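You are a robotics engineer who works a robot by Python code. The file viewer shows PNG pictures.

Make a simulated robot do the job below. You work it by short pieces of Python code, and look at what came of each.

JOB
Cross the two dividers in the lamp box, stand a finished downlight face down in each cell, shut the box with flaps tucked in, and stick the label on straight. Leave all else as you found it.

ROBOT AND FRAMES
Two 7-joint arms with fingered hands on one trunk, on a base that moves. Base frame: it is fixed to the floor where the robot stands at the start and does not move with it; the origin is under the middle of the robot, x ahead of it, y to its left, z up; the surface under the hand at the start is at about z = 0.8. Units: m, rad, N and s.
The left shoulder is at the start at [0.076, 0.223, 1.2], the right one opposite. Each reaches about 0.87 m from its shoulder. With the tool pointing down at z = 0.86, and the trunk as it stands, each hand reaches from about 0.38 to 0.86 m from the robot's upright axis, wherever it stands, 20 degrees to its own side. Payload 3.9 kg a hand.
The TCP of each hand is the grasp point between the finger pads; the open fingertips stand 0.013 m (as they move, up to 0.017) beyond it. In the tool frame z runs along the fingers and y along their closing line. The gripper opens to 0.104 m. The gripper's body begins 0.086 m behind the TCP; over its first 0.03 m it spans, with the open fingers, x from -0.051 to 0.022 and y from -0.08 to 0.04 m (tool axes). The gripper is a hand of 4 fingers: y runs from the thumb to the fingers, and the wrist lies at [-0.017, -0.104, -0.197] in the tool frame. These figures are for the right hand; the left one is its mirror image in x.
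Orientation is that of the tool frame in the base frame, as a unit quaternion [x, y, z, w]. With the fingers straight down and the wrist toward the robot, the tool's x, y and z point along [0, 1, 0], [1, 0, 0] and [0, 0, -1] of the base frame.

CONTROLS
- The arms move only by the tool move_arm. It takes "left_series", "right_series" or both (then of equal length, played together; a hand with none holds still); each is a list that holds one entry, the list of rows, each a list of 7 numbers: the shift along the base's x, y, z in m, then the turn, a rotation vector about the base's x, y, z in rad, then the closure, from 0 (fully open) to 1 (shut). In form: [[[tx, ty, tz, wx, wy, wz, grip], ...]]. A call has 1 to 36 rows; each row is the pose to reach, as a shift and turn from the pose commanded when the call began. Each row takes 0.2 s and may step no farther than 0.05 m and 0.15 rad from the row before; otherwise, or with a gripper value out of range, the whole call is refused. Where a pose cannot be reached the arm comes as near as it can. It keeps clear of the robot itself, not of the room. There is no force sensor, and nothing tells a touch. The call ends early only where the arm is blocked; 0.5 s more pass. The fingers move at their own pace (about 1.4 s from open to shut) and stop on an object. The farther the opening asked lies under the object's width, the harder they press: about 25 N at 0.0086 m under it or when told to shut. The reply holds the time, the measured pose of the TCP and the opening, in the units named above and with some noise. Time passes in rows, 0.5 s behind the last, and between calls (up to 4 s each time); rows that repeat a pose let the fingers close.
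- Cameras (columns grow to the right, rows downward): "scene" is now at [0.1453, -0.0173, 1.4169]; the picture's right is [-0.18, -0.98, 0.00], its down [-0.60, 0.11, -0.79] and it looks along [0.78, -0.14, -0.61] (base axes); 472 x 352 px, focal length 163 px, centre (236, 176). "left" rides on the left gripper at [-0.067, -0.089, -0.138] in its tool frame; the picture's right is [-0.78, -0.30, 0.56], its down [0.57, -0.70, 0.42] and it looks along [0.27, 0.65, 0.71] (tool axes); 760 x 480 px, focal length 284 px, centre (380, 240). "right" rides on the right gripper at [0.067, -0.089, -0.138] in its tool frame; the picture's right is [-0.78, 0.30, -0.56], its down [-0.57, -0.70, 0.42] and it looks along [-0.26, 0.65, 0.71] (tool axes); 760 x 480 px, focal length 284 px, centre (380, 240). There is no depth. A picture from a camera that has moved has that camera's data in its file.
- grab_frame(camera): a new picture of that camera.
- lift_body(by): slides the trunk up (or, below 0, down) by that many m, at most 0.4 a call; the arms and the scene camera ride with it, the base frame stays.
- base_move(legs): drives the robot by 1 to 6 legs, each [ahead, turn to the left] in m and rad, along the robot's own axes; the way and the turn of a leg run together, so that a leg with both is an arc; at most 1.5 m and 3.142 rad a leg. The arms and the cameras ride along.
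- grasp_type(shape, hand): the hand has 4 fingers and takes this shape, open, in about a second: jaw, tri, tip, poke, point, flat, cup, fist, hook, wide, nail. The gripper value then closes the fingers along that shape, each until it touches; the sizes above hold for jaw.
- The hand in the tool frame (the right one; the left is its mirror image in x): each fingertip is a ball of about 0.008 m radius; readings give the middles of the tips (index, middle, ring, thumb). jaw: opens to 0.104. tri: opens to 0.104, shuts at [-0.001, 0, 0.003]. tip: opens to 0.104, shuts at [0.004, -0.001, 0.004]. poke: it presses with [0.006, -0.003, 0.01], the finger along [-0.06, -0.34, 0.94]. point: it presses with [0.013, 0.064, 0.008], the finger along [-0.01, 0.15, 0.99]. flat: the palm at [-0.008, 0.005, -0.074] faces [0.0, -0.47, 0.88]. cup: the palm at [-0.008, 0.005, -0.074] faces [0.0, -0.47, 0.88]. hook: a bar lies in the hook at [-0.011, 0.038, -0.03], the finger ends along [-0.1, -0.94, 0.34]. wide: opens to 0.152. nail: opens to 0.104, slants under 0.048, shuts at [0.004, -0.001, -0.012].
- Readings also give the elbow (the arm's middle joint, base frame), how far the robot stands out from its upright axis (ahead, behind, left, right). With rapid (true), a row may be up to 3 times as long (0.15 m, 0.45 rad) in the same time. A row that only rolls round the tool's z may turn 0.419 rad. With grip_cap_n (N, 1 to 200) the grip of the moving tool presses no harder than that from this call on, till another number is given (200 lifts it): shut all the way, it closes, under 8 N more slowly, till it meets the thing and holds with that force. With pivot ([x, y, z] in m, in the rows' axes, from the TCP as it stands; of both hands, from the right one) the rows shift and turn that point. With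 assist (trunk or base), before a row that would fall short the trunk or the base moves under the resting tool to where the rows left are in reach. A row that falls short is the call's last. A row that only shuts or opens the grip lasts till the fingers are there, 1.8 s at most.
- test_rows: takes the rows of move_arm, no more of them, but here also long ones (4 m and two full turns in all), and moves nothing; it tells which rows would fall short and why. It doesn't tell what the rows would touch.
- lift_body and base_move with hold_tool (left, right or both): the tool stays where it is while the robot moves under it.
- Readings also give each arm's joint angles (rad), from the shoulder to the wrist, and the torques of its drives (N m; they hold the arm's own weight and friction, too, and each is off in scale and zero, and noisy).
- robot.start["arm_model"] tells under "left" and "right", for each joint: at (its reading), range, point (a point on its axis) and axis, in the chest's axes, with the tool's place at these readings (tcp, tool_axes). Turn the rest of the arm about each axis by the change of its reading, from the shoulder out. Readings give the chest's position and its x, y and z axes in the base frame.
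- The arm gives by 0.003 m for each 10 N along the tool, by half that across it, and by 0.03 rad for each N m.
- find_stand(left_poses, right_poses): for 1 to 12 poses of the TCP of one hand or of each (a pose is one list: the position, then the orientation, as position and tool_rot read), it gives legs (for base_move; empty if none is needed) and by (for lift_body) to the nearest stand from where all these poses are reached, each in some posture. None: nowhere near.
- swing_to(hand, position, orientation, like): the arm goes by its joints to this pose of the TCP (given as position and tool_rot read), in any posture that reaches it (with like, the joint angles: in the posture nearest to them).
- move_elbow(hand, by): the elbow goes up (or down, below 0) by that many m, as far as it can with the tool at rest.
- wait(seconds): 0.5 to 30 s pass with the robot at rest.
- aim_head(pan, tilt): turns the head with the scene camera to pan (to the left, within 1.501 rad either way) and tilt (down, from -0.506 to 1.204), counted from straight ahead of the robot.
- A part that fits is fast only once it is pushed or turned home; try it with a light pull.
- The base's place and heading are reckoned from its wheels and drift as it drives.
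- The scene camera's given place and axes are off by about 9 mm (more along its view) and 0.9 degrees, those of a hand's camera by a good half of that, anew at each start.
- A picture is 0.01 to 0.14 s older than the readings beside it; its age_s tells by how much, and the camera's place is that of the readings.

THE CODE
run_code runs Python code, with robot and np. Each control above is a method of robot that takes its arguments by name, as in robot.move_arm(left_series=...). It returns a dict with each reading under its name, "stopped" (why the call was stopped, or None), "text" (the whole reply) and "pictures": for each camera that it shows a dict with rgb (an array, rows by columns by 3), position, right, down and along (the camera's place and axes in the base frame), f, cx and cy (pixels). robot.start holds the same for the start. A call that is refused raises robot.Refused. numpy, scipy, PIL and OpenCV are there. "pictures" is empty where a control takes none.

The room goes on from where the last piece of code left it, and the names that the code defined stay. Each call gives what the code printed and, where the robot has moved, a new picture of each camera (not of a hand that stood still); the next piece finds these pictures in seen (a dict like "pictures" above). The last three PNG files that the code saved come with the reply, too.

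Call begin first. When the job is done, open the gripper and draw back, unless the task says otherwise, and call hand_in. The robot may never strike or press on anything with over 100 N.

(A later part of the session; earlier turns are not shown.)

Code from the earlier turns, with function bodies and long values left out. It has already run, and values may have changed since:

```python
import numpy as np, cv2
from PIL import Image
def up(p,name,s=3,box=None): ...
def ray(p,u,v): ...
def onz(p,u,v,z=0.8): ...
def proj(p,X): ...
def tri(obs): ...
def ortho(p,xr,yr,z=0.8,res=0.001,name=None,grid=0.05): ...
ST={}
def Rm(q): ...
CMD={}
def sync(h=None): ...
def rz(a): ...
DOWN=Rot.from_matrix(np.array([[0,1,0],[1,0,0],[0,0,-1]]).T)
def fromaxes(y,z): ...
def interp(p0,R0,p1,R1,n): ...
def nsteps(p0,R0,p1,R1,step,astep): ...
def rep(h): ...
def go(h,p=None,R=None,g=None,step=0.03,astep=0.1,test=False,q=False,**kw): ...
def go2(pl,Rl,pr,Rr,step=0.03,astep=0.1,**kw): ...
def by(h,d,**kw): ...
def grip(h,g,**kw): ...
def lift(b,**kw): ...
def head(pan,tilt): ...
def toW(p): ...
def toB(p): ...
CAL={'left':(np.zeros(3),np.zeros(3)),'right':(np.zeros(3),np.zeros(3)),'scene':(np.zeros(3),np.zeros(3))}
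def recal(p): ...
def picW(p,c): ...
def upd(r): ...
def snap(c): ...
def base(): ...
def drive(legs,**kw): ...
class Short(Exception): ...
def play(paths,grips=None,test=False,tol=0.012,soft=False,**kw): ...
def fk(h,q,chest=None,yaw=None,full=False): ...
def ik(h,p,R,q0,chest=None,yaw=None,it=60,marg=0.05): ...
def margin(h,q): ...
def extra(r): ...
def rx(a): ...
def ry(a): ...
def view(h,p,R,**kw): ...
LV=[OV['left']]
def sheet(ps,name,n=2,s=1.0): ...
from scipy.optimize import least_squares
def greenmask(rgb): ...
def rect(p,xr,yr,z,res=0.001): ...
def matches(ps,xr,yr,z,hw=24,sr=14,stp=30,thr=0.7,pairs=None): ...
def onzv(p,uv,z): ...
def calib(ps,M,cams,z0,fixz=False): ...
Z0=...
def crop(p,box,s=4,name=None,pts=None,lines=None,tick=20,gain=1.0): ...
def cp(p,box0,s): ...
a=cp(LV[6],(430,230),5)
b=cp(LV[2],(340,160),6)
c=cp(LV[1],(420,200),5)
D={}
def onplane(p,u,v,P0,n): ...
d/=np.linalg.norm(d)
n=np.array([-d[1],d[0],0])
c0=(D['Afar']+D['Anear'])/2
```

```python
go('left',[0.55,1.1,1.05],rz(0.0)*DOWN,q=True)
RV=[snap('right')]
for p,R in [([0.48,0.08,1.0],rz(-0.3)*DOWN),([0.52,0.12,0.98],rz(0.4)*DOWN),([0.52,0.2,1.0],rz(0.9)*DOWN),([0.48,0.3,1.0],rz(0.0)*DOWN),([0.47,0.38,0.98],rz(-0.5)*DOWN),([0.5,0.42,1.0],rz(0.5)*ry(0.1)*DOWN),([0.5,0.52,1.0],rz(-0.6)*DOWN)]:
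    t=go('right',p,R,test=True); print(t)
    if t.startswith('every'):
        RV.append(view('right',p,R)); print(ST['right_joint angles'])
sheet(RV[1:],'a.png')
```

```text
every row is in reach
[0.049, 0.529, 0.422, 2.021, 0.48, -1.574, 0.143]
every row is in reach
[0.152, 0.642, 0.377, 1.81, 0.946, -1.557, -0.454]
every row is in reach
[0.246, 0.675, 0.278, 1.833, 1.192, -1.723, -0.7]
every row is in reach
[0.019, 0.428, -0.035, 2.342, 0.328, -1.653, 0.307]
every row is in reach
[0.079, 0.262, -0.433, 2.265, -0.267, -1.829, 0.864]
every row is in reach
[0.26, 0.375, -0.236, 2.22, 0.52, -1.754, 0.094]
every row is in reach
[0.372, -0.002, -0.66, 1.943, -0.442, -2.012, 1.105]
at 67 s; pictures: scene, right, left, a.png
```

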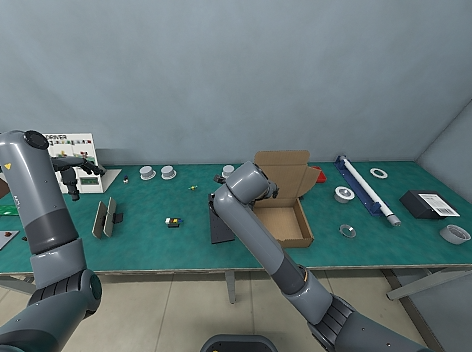

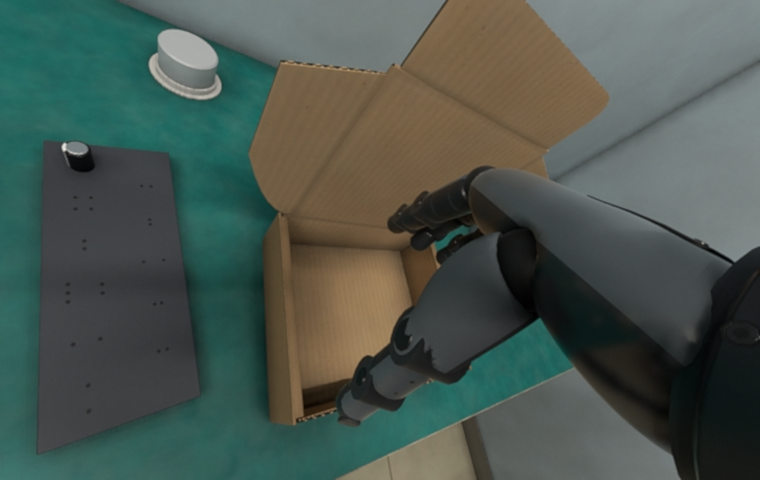

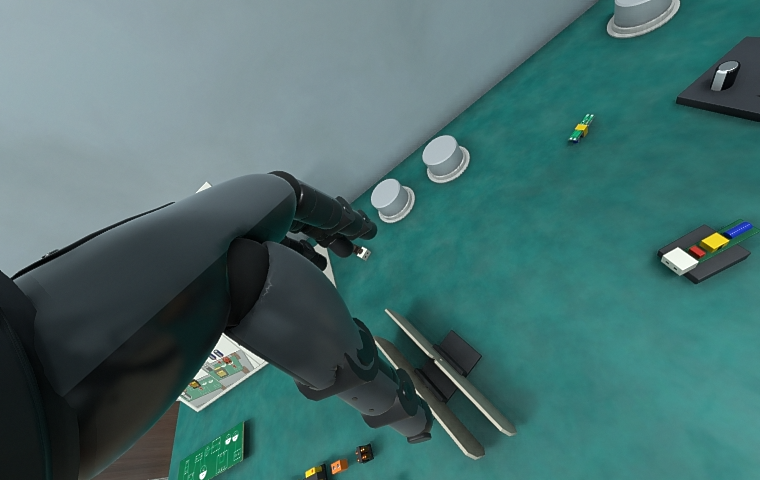

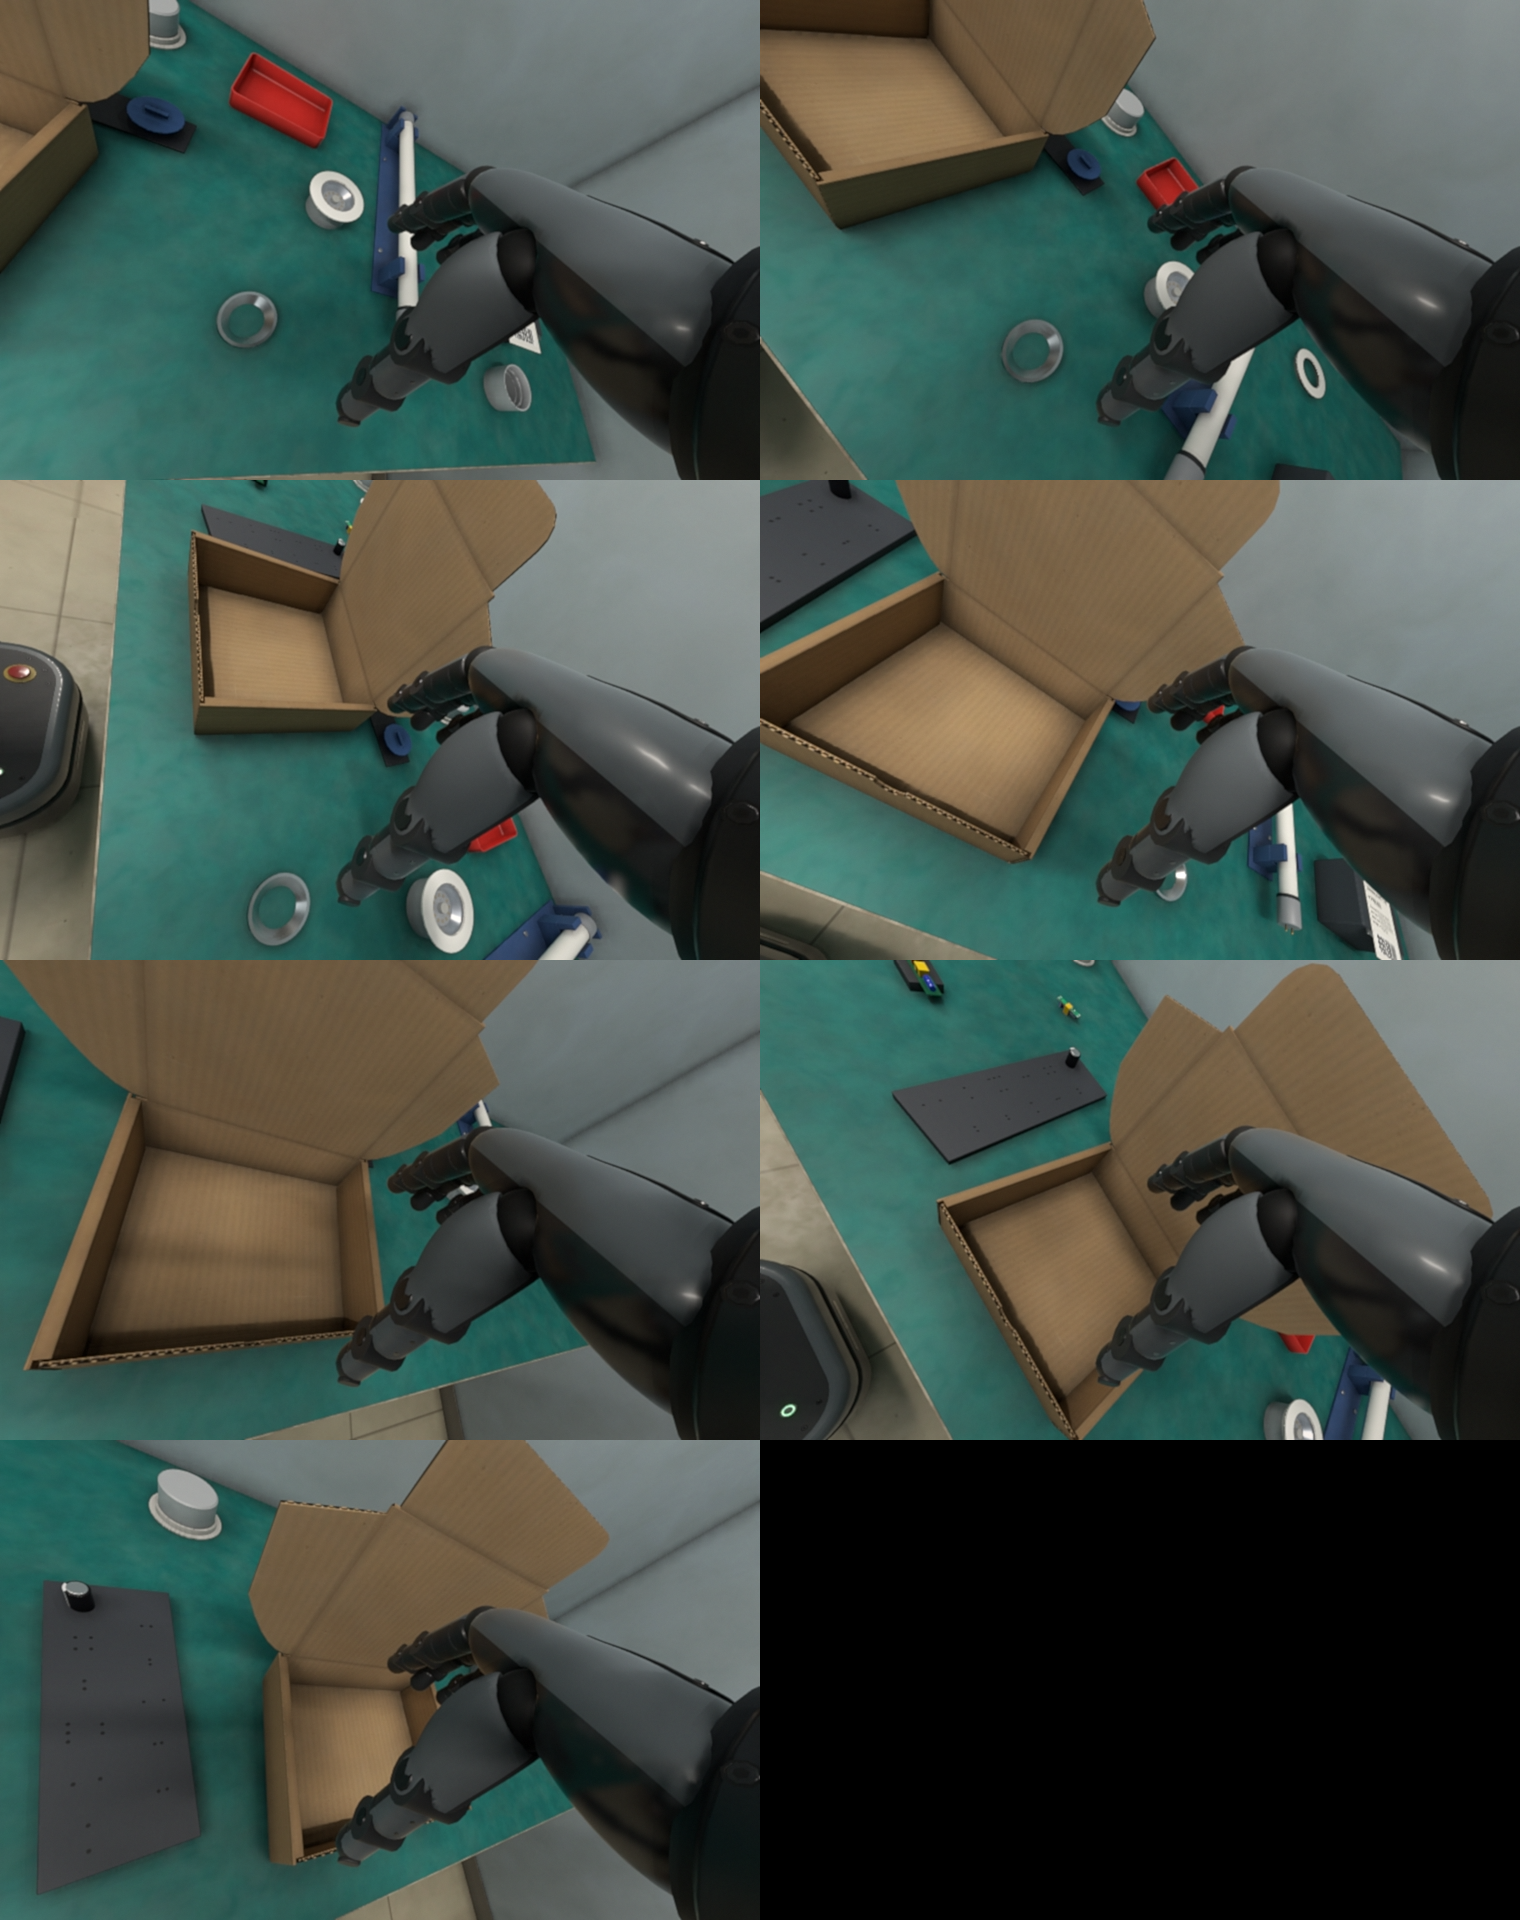

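```python
go('right',[0.48,0.1,1.03],rz(-0.2)*DOWN,q=True)
LB=[]
for p,R in [([0.52,0.85,1.0],rz(0.0)*DOWN),([0.52,0.66,1.0],rz(-0.7)*DOWN),([0.5,0.6,0.98],rz(0.0)*DOWN),([0.48,0.48,0.98],rz(0.3)*DOWN),([0.48,0.36,0.98],rz(0.2)*DOWN)]:
    t=go('left',p,R,test=True); print(t)
    if t.startswith('every'):
        LB.append(view('left',p,R)); print(ST['left_joint angles'])
sheet(LB,'a.png')
go('left',[0.52,0.75,1.02],rz(0.0)*DOWN,q=True)
ALL=LV+LB+RV
for it in range(2):
    M=matches(ALL,(0.33,0.97),(-0.3,1.45),Z0)
    Z0=calib(ALL,M,['left','right'],Z0)
```

```text
every row is in reach
[0.147, 0.22, -0.037, 2.22, 0.136, -1.702, 0.208]
every row is in reach
[0.325, 0.225, -0.358, 2.135, 0.431, -1.663, 0.01]
every row is in reach
[0.393, 0.211, -0.763, 2.054, -0.086, -1.768, 0.89]
every row is in reach
[0.674, -0.017, -1.009, 1.712, -0.091, -1.972, 1.424]
every row is in reach
[1.112, -0.136, -1.215, 1.367, 0.354, -1.812, 1.712]
before rms 2.495048169584466
n 1674 rms 0.8121139090846999 med 0.5297379293254245 x [ 0.8037 -0.0011 -0.004   0.0012  0.0124  0.0008 -0.0053 -0.0035 -0.0007 -0.0037  0.003  -0.0002  0.0011]
before rms 0.8126904274072625
n 1670 rms 0.8116612729578103 med 0.5323223090271112 x [ 0.8036 -0.0011 -0.0039  0.0013  0.0124  0.0011 -0.0052 -0.0035 -0.0006 -0.0036  0.0031 -0.0003  0.0011]
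at 85 s; pictures: scene, right, left, a.png
```

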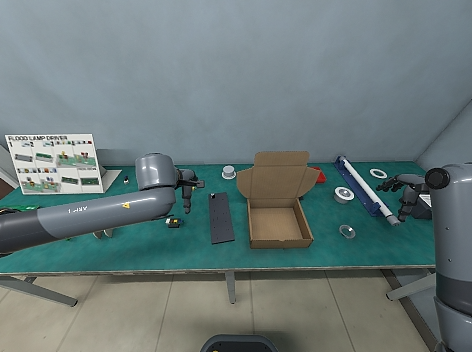

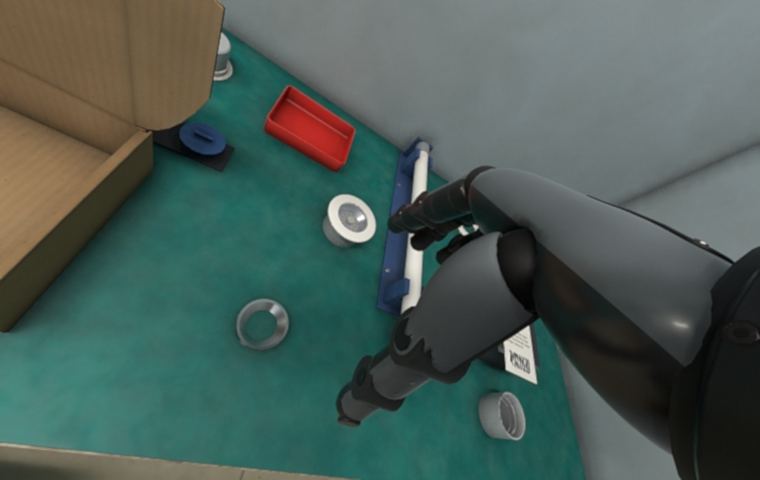

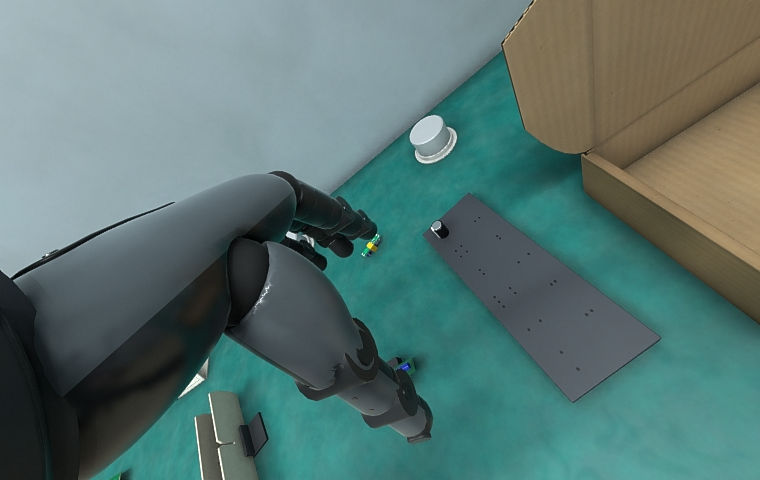

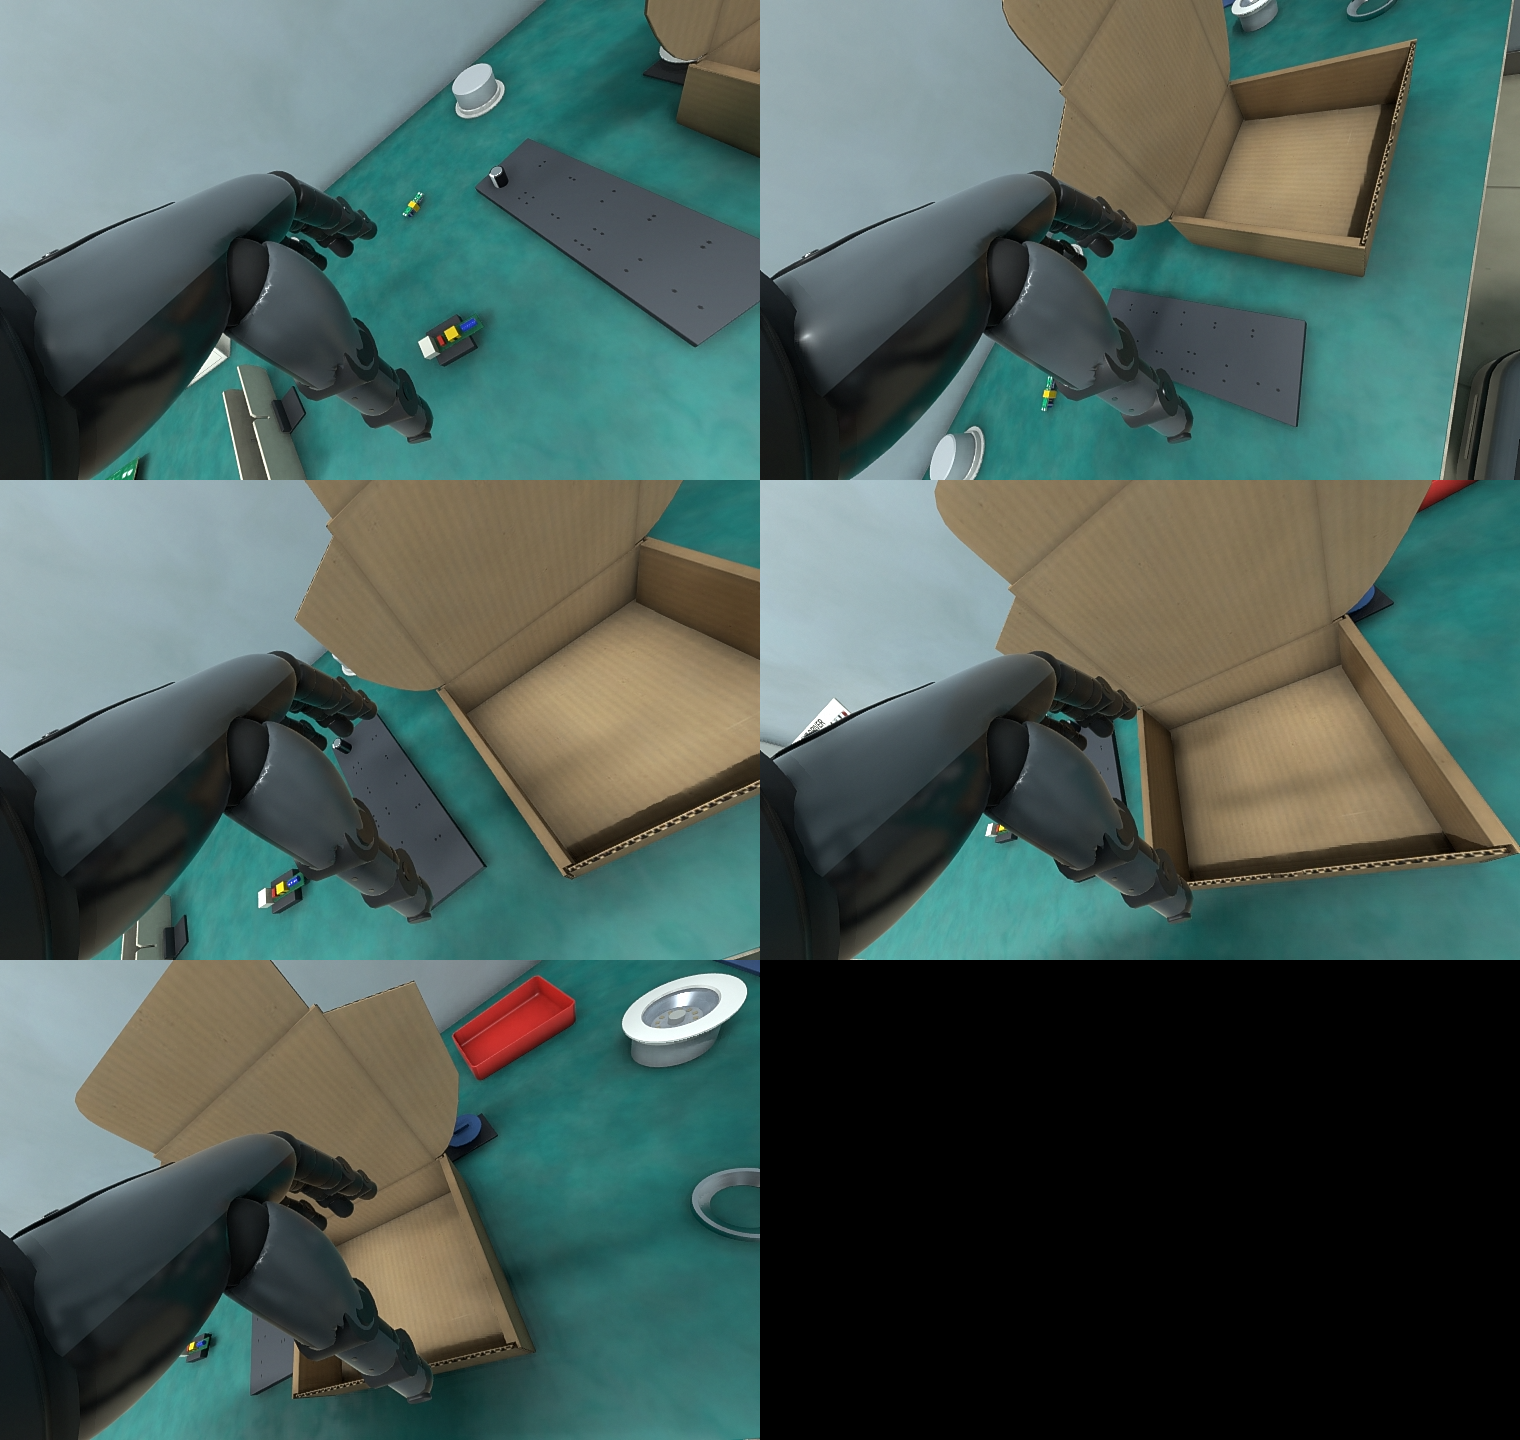

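```python
crop(LB[1],(230,0,690,290),3,'a.png',gain=1.3)
crop(LB[3],(220,0,760,420),2.6,'b.png',gain=1.3)
crop(RV[3],(170,0,570,270),3.5,'c.png',gain=1.3)
```

```text
at 85 s; pictures: a.png, b.png, c.png
```

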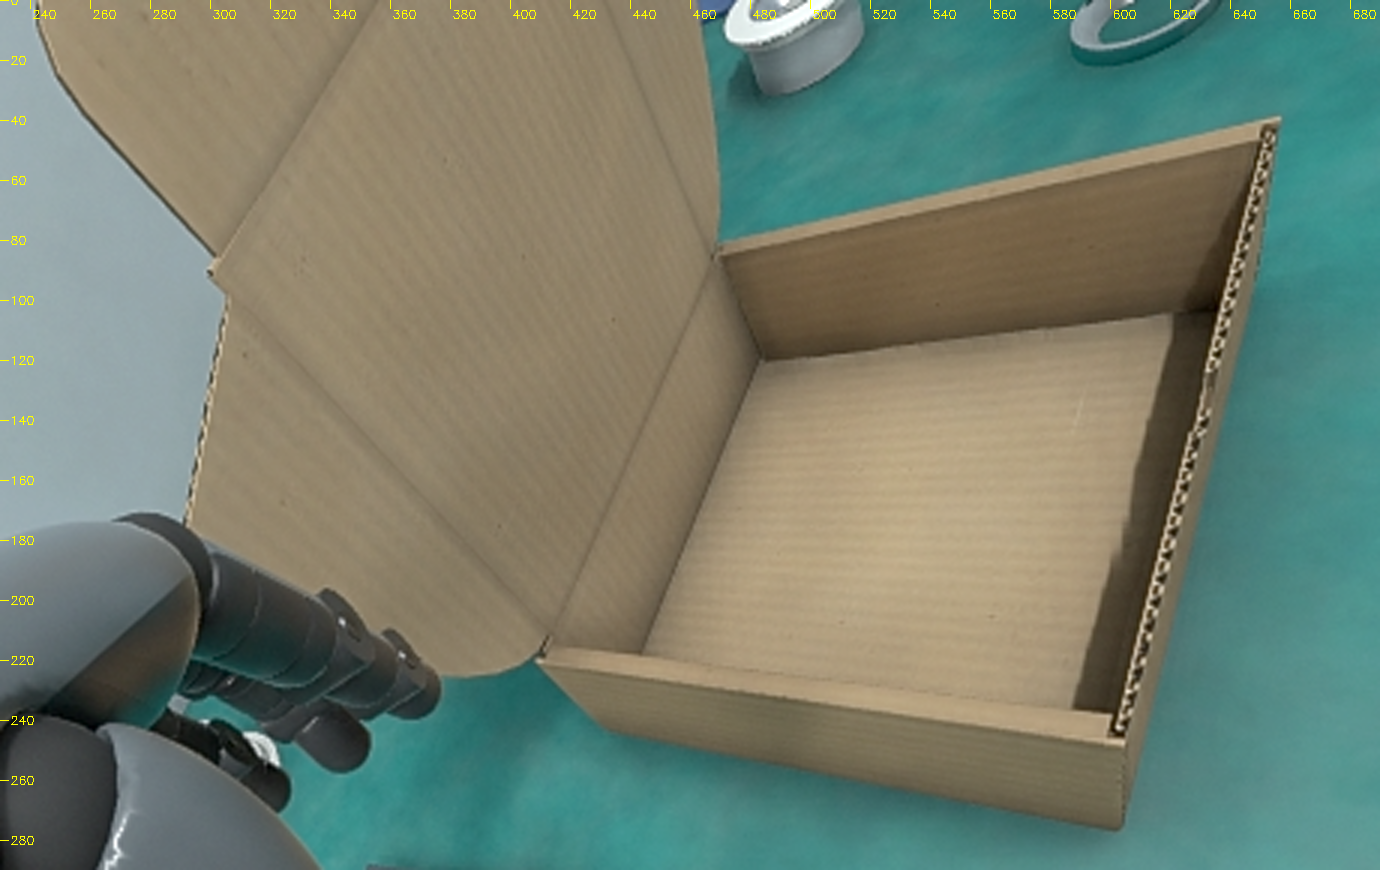

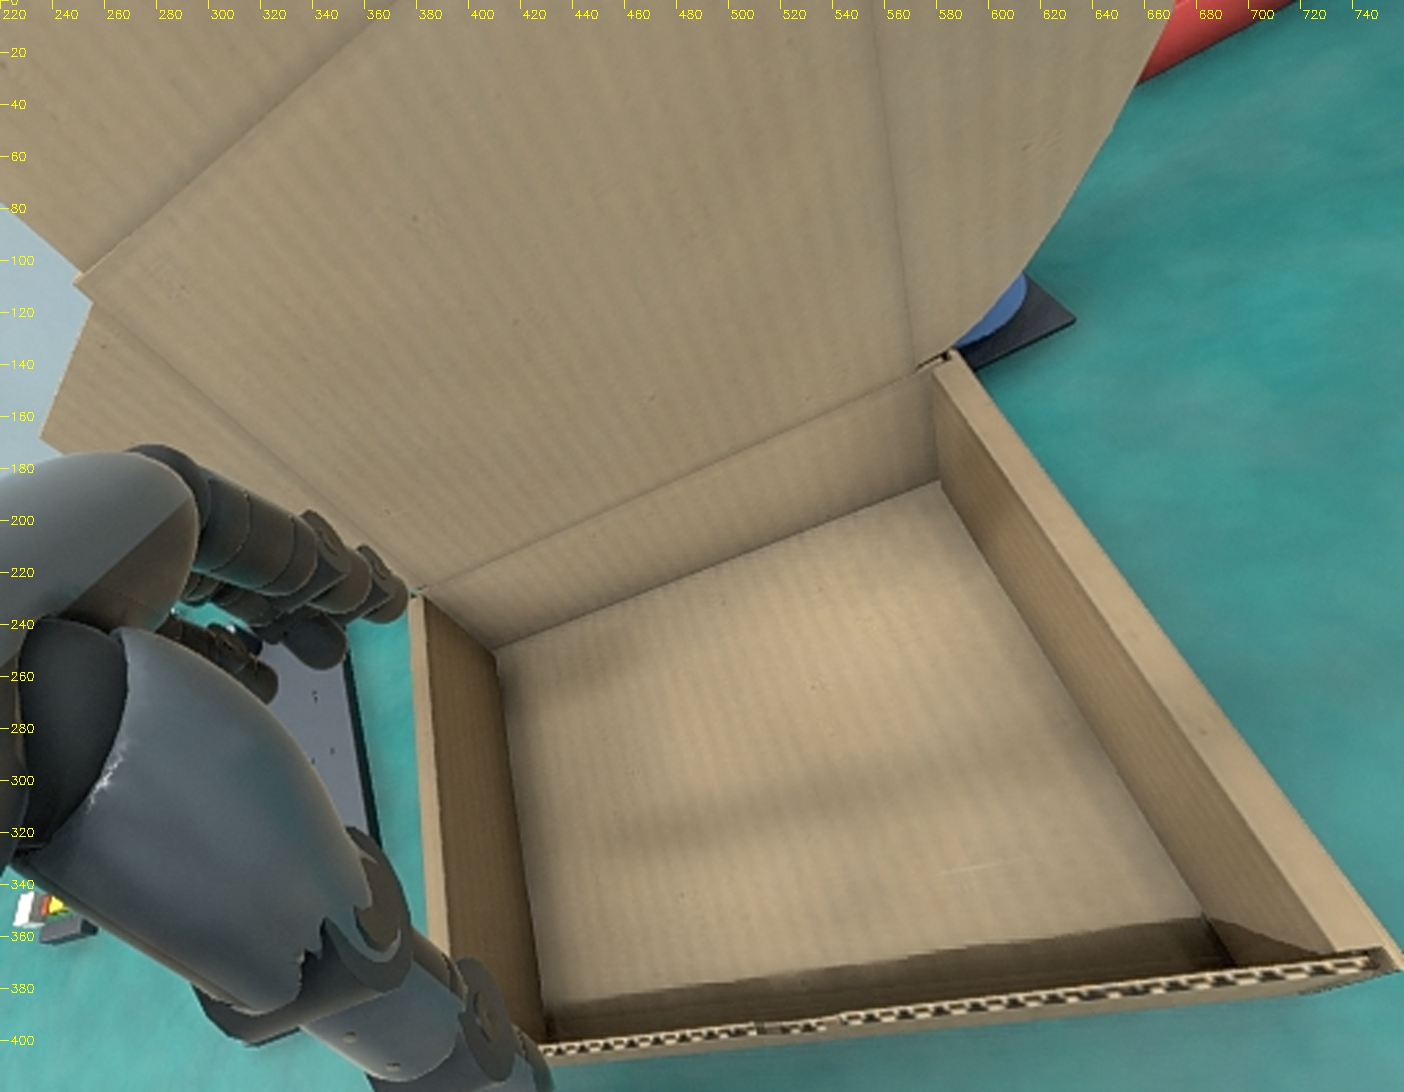

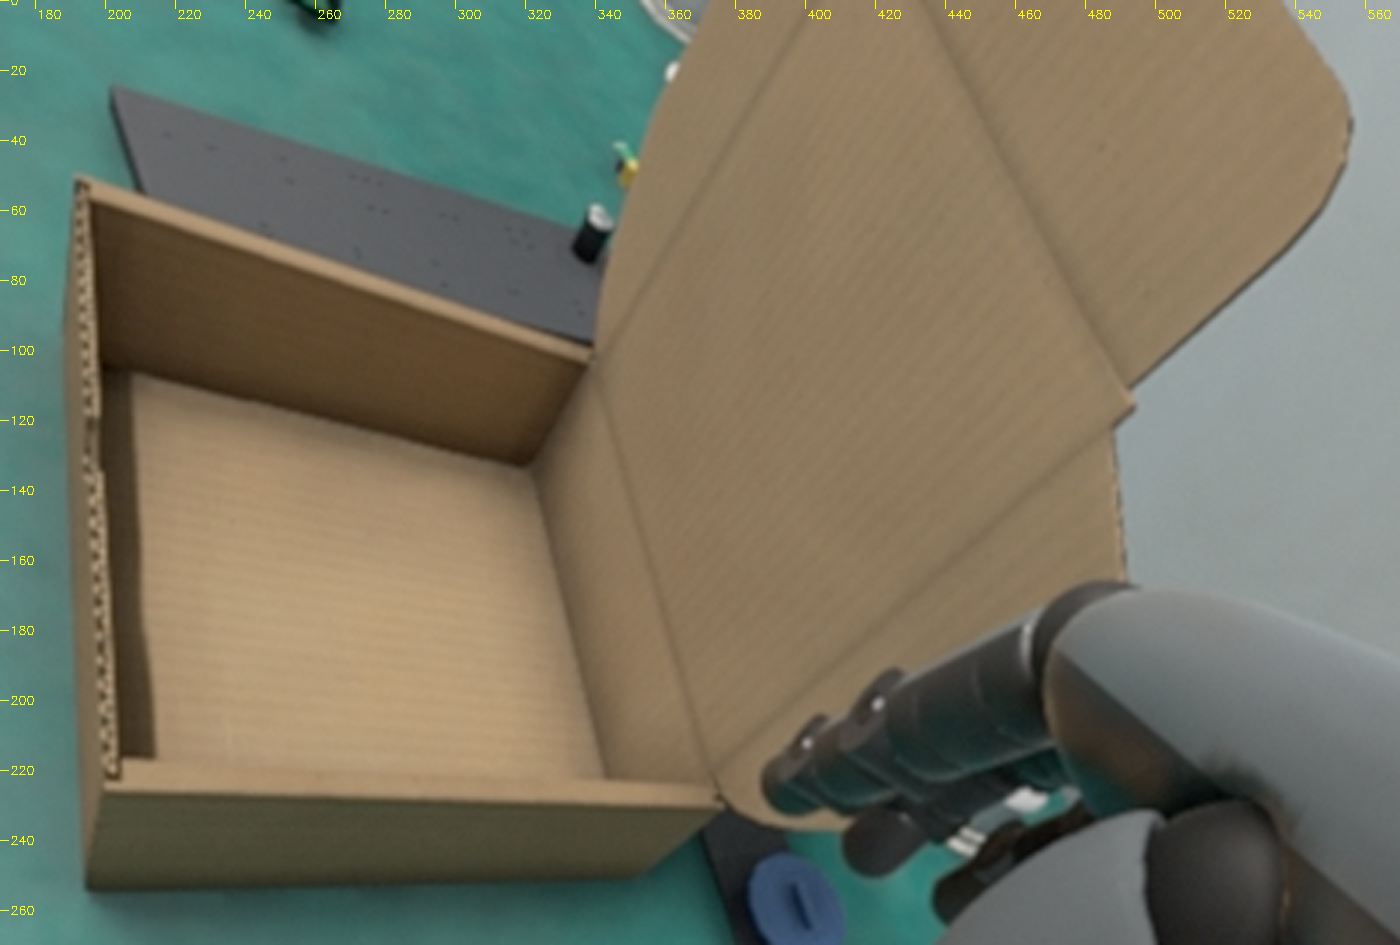

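```python
a=cp(LB[1],(230,0),3);b=cp(LB[3],(220,0),2.6);c=cp(RV[3],(170,0),3.5)
B={}
for nm,o in dict(FRo=[a(1281,118),b(1405,968),c(103,794)],FLo=[a(1126,747),c(75,174)],BRo=[a(718,243),b(955,348),c(724,806)],BLo=[a(537,661),b(409,597),c(592,349)],
  BRi=[a(720,256),b(932,370),c(712,783)],BLi=[a(549,646),b(425,596),c(587,364)],FRi=[a(1258,139),b(1334,951),c(120,757)],FLi=[a(1113,714),c(91,200)],
  BRf=[a(762,361),b(940,480)],BLf=[b(495,651),c(528,466)],lidL=[a(208,271),b(73,284)],dfL=[a(226,294),b(93,303)],
  lidR=[(RV[3],494.5,116),(LB[4],317,44.5),(RV[4],462,97)],dfRtip=[(LB[4],414,21),(RV[5],499,123)],dfLtip=[(RV[7],281,61),(RV[6],406,35),b(40,438),(LB[2],295,139)]).items():
    X,e=tri(o);B[nm]=X;print(nm,X,e)
for nm,q in dict(FLb=a(1122,829),BLb=a(603,727),FRb=c(87,891),BRb=c(645,875)).items(): print(nm,onz(*q,z=Z0))
```

```text
FRo [0.4358 0.3138 0.8742] [array([ 1.3, -0. ]), array([ 0.2, -0.6]), array([ 0.9, -0.2])]
FLo [0.4339 0.5436 0.8757] [array([-0., -0.]), array([-0., -0.])]
BRo [0.6314 0.3156 0.8755] [array([ 0.5, -0.2]), array([-1.2,  0. ]), array([0.2, 0.3])]
BLo [0.6281 0.5449 0.8758] [array([ 0.8, -0.1]), array([-1.4, -0.6]), array([-0.1,  0.8])]
BRi [0.6273 0.3246 0.8756] [array([ 0.4, -0.4]), array([-1.8, -0.6]), array([-0.6,  0.6])]
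BLi [0.6257 0.5368 0.8742] [array([1.4, 0.1]), array([-1.4, -0.4]), array([0.6, 0.7])]
FRi [0.4398 0.3231 0.8762] [array([ 1.7, -0.7]), array([-1.8, -0.3]), array([1.2, 0.4])]
FLi [0.4383 0.5343 0.8751] [array([0.2, 0. ]), array([0.1, 0. ])]
BRf [0.6284 0.3239 0.8064] [array([0.2, 0.1]), array([-0.1, -0.2])]
BLf [0.6201 0.53   0.8157] [array([-0.1, -0.2]), array([-0.2,  0. ])]
lidL [0.6286 0.5327 1.0645] [array([0.8, 0.7]), array([-0.7, -0.8])]
dfL [0.6288 0.5333 1.0574] [array([0.9, 0.7]), array([-0.8, -1. ])]
lidR [0.6299 0.3278 1.0632] [array([-1.1,  1.5]), array([-2.1, -0.7]), array([0.4, 0.1])]
dfRtip [0.6307 0.2683 1.0348] [array([-0.1, -0.3]), array([-0.1,  0.2])]
dfLtip [0.6285 0.5925 1.0355] [array([ 0.7, -1. ]), array([-0.1, -1.1]), array([-0.3, -0.7]), array([1.7, 1.6])]
FLb [0.4349 0.5407 0.8036]
BLb [0.6343 0.5425 0.8036]
FRb [0.437  0.3169 0.8036]
BRb [0.6389 0.3195 0.8036]
at 85 s; pictures: none, as the robot has not moved
```

```python
def tips(h):
    return ST[h+'_position']+Rm(ST[h+'_tool_rot']).apply(np.array(ST[h+'_fingertips']))
go('left',[0.47,0.97,0.92],rz(0.3)*DOWN,q=True)
grip('left',1.0,grip_cap_n=10)
print(ST['left_fingertips'])
p=snap('left'); crop(p,(200,130,560,450),3,'a.png',pts=tips('left'),gain=1.5)
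go('left',[0.47,0.97,0.826],step=0.02)
for z in np.arange(0.824,0.809,-0.0015):
    go('left',[0.47,0.97,z],q=True)
    e=ST['left_position'][2]-z
    print(round(z,4),np.round((ST['left_position']-CMD['left'][0])*1000,1),ST['left_joint torques'],np.round(tips('left')[:,2],4))
    if e>0.0018: break
go('left',[0.47,0.97,0.92])
```

```text
left pos [0.4723 0.9689 0.9181] err mm [ 2.3 -1.1 -1.9] roterr [0.002 0.004 0.004] w 0.0 t 91.7
[[-0.0075, 0.0046, 0.0041], [0.0101, 0.003, 0.0038], [0.03, 0.0028, 0.0002], [0.0002, -0.007, 0.0028]]
left pos [0.4719 0.9687 0.8243] err mm [ 1.9 -1.3 -1.7] roterr [0.001 0.006 0.004] w 0.0 t 93.2
0.824 [ 2.3 -1.3 -0.8] [7.54, 10.57, 5.8, 1.95, -0.63, 0.01, -0.05] [0.8187 0.8202 0.8231 0.8212]
0.8225 [ 2.1 -1.2 -1.2] [7.35, 11.02, 5.6, 1.55, -0.72, -0.01, 0.01] [0.8168 0.8183 0.8212 0.8193]
0.821 [ 3.1 -1.7 -3.4] [7.19, 10.78, 5.66, 1.86, -0.73, 0.0, -0.04] [0.8131 0.8146 0.8175 0.8156]
0.8195 [ 1.7 -0.7 -1.4] [7.19, 11.26, 5.44, 1.78, -0.74, -0.05, -0.04] [0.8136 0.8151 0.818  0.8161]
0.818 [ 2.7 -0.7 -0.4] [7.46, 10.75, 5.58, 2.11, -0.63, 0.06, -0.05] [0.8131 0.8146 0.8175 0.8156]
0.8165 [ 3.6 -1.5 -0.9] [7.51, 10.88, 5.67, 1.93, -0.72, 0.03, -0.06] [0.8111 0.8126 0.8155 0.8136]
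0.815 [ 2.6 -0.9 -1.2] [7.48, 10.96, 5.37, 1.92, -0.69, 0.0, -0.05] [0.8093 0.8108 0.8137 0.8118]
0.8135 [ 3.3 -0.8 -0.7] [7.26, 10.89, 5.16, 2.22, -0.53, 0.11, -0.04] [0.8083 0.8098 0.8127 0.8108]
0.812 [ 3.7 -0.7  0.6] [6.14, 10.02, 4.23, 1.83, -0.43, 0.15, -0.02] [0.8081 0.8096 0.8125 0.8106]
0.8105 [ 3.6 -0.7  2. ] [5.51, 9.31, 3.37, 1.59, -0.14, 0.16, -0.13] [0.808  0.8096 0.8124 0.8104]
left pos [0.4741 0.9699 0.917 ] err mm [ 4.1 -0.1 -3. ] roterr [0.003 0.003 0.002] w 0.0 t 99.0
at 99 s; pictures: scene, left, a.png
```

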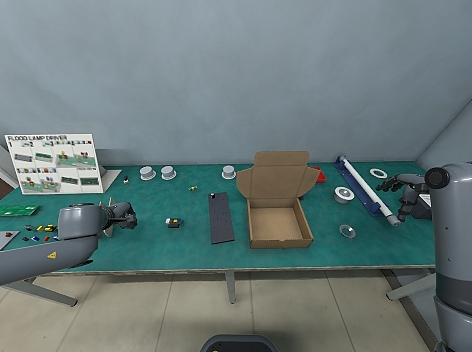

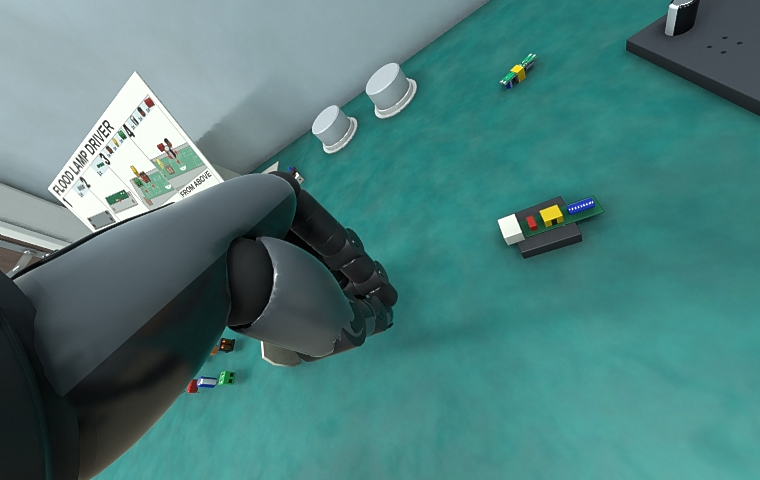

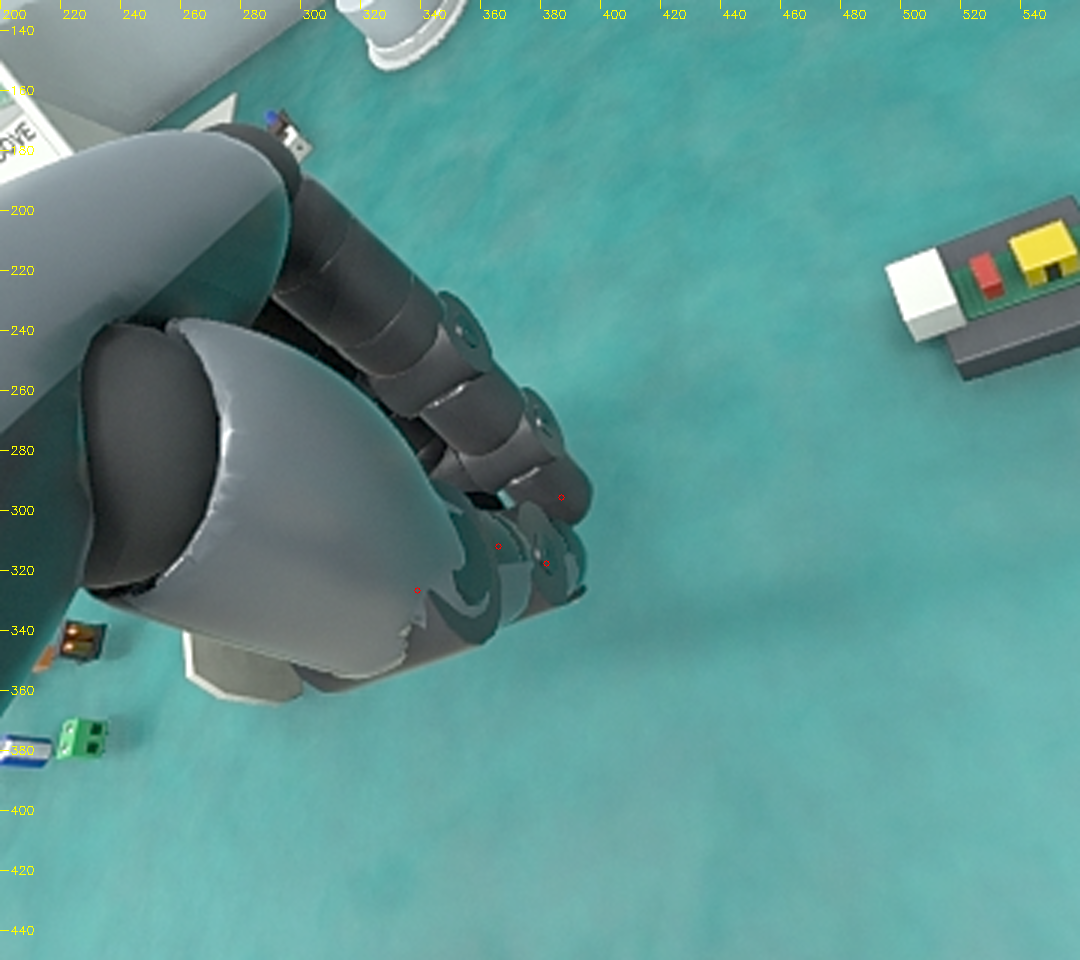

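```python
Z0=0.800
for it in range(2):
    M=matches(ALL,(0.33,0.97),(-0.3,1.45),Z0)
    calib(ALL,M,['left','right'],Z0,fixz=True)
a=cp(LV[6],(430,230),5);b=cp(LV[2],(340,160),6);c=cp(LV[1],(420,200),5)
for nm,o in dict(Afar=[a(62,116),b(586,84),c(236,50)],Anear=[a(1226,263),b(252,984),c(773,1003)],
  Aslot=[a(532,222),b(496,553)],
  Bfar=[a(52,290),b(408,129),c(90,177)],Bnear=[a(1109,517),b(114,868),c(452,1009)],
  r1=[a(462,105),b(748,524),c(607,325)],r2=[a(719,130),b(672,755),c(755,543)],rw1=[b(586,473),c(466,359)],rw2=[b(510,695),c(597,583)],rw3=[a(683,273),c(527,602)]).items():
    X,e=tri(o);D[nm]=X;print(nm,X,e)
for k in 'AB':
    d=D[k+'far']-D[k+'near'];print(k,np.linalg.norm(d),np.arctan2(d[1],d[0]),(D[k+'far']+D[k+'near'])/2)
a=cp(LB[1],(230,0),3);b=cp(LB[3],(220,0),2.6);c=cp(RV[3],(170,0),3.5)
for nm,o in dict(FRo=[a(1281,118),b(1405,968),c(103,794)],FLo=[a(1126,747),c(75,174)],BRo=[a(718,243),b(955,348),c(724,806)],BLo=[a(537,661),b(409,597),c(592,349)],
  BRi=[a(720,256),b(932,370),c(712,783)],BLi=[a(549,646),b(425,596),c(587,364)],FRi=[a(1258,139),b(1334,951),c(120,757)],FLi=[a(1113,714),c(91,200)],
  BRf=[a(762,361),b(940,480)],lidL=[a(208,271),b(73,284)],dfL=[a(226,294),b(93,303)],
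  lidR=[(RV[3],494.5,116),(LB[4],317,44.5),(RV[4],462,97)],dfRtip=[(LB[4],414,21),(RV[5],499,123)],dfLtip=[(RV[7],281,61),(RV[6],406,35),b(40,438),(LB[2],295,139)]).items():
    X,e=tri(o);B[nm]=X;print(nm,X,e)
```

```text
before rms 1.7754512435951402
n 1725 rms 0.8324791273713562 med 0.5668973809770383 x [ 0.8     0.0009 -0.0026  0.004   0.0131  0.0014 -0.0049 -0.0048  0.0005 -0.0008  0.0021 -0.0014  0.0014]
before rms 0.8375327935127502
n 1672 rms 0.8370703150806328 med 0.578489841272456 x [ 0.8     0.0008 -0.0026  0.0041  0.013   0.0016 -0.0048 -0.005   0.0006 -0.0009  0.0023 -0.001   0.0013]
Afar [0.6581 1.1828 0.8577] [array([ 0.5, -0.1]), array([0.3, 0. ]), array([-0.7, -0.2])]
Anear [0.4868 1.1123 0.8583] [array([0.6, 0.1]), array([-0. ,  0.2]), array([-0.6, -0.8])]
Aslot [0.573 1.148 0.832] [array([0.1, 0. ]), array([ 0., -0.])]
Bfar [0.6338 1.2159 0.8575] [array([ 0.5, -0. ]), array([0.2, 0.3]), array([-0.8, -0.5])]
Bnear [0.4809 1.1529 0.8579] [array([0.6, 0.3]), array([-0.1,  0.2]), array([-0.2, -0.9])]
r1 [0.6087 1.1248 0.8038] [array([0.6, 0.1]), array([0.1, 0. ]), array([-0.4, -0.5])]
r2 [0.5629 1.1061 0.8049] [array([0.5, 0.1]), array([0.1, 0.1]), array([-0.4, -0.6])]
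rw1 [0.5964 1.1485 0.8237] [array([-0.1,  0.6]), array([-0.4, -0.6])]
rw2 [0.552  1.1307 0.8228] [array([-0.1,  0.8]), array([-0.6, -0.9])]
rw3 [0.5478 1.1417 0.8253] [array([0.5, 0.3]), array([-0.1, -0.6])]
A 0.1852541570664066 0.39038205198722575 [0.5725 1.1475 0.858 ]
B 0.16537358785309833 0.39096588774667895 [0.5574 1.1844 0.8577]
FRo [0.4359 0.3138 0.8709] [array([0.9, 0.1]), array([ 0.5, -0.5]), array([ 0.7, -0.2])]
FLo [0.4341 0.5434 0.8723] [array([-0.3, -0. ]), array([-0.2, -0. ])]
BRo [0.6313 0.3155 0.8722] [array([ 0.4, -0.2]), array([-1.1,  0. ]), array([0.1, 0.3])]
BLo [0.6282 0.5446 0.8724] [array([ 0.7, -0.1]), array([-1.4, -0.5]), array([-0.1,  0.8])]
BRi [0.6273 0.3245 0.8724] [array([ 0.2, -0.4]), array([-1.6, -0.6]), array([-0.7,  0.6])]
BLi [0.6258 0.5365 0.8708] [array([1.3, 0.1]), array([-1.3, -0.3]), array([0.5, 0.6])]
FRi [0.4399 0.3231 0.8729] [array([ 1.3, -0.6]), array([-1.5, -0.2]), array([1. , 0.3])]
FLi [0.4385 0.5341 0.8717] [array([-0., -0.]), array([-0., -0.])]
BRf [0.6281 0.3239 0.8033] [array([0.1, 0. ]), array([-0. , -0.1])]
lidL [0.6286 0.5324 1.061 ] [array([0.7, 0.6]), array([-0.7, -0.8])]
dfL [0.6288 0.533  1.0539] [array([0.8, 0.7]), array([-0.7, -0.9])]
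lidR [0.6299 0.3276 1.0597] [array([-1.1,  1.6]), array([-2.2, -0.9]), array([0.4, 0.1])]
dfRtip [0.6306 0.2682 1.0313] [array([-0.1, -0.2]), array([-0.1,  0.1])]
dfLtip [0.6286 0.5922 1.0321] [array([ 0.5, -0.9]), array([-0. , -1.1]), array([-0.3, -0.6]), array([1.8, 1.5])]
at 99 s; pictures: none, as the robot has not moved
```

```python
go('left',[0.5,1.1,1.0],rz(0.3)*DOWN,g=0.0,q=True)
head(0,1.15); p=snap('scene'); SB=p
crop(p,(0,0,472,352),3,'a.png',gain=1.4)
ortho(p,(-0.1,1.0),(-0.3,1.5),0.0,0.0015,'o.png',0.1)
head(0,0.75)
```

```text
at 105 s; pictures: scene, left, a.png, o.png
```

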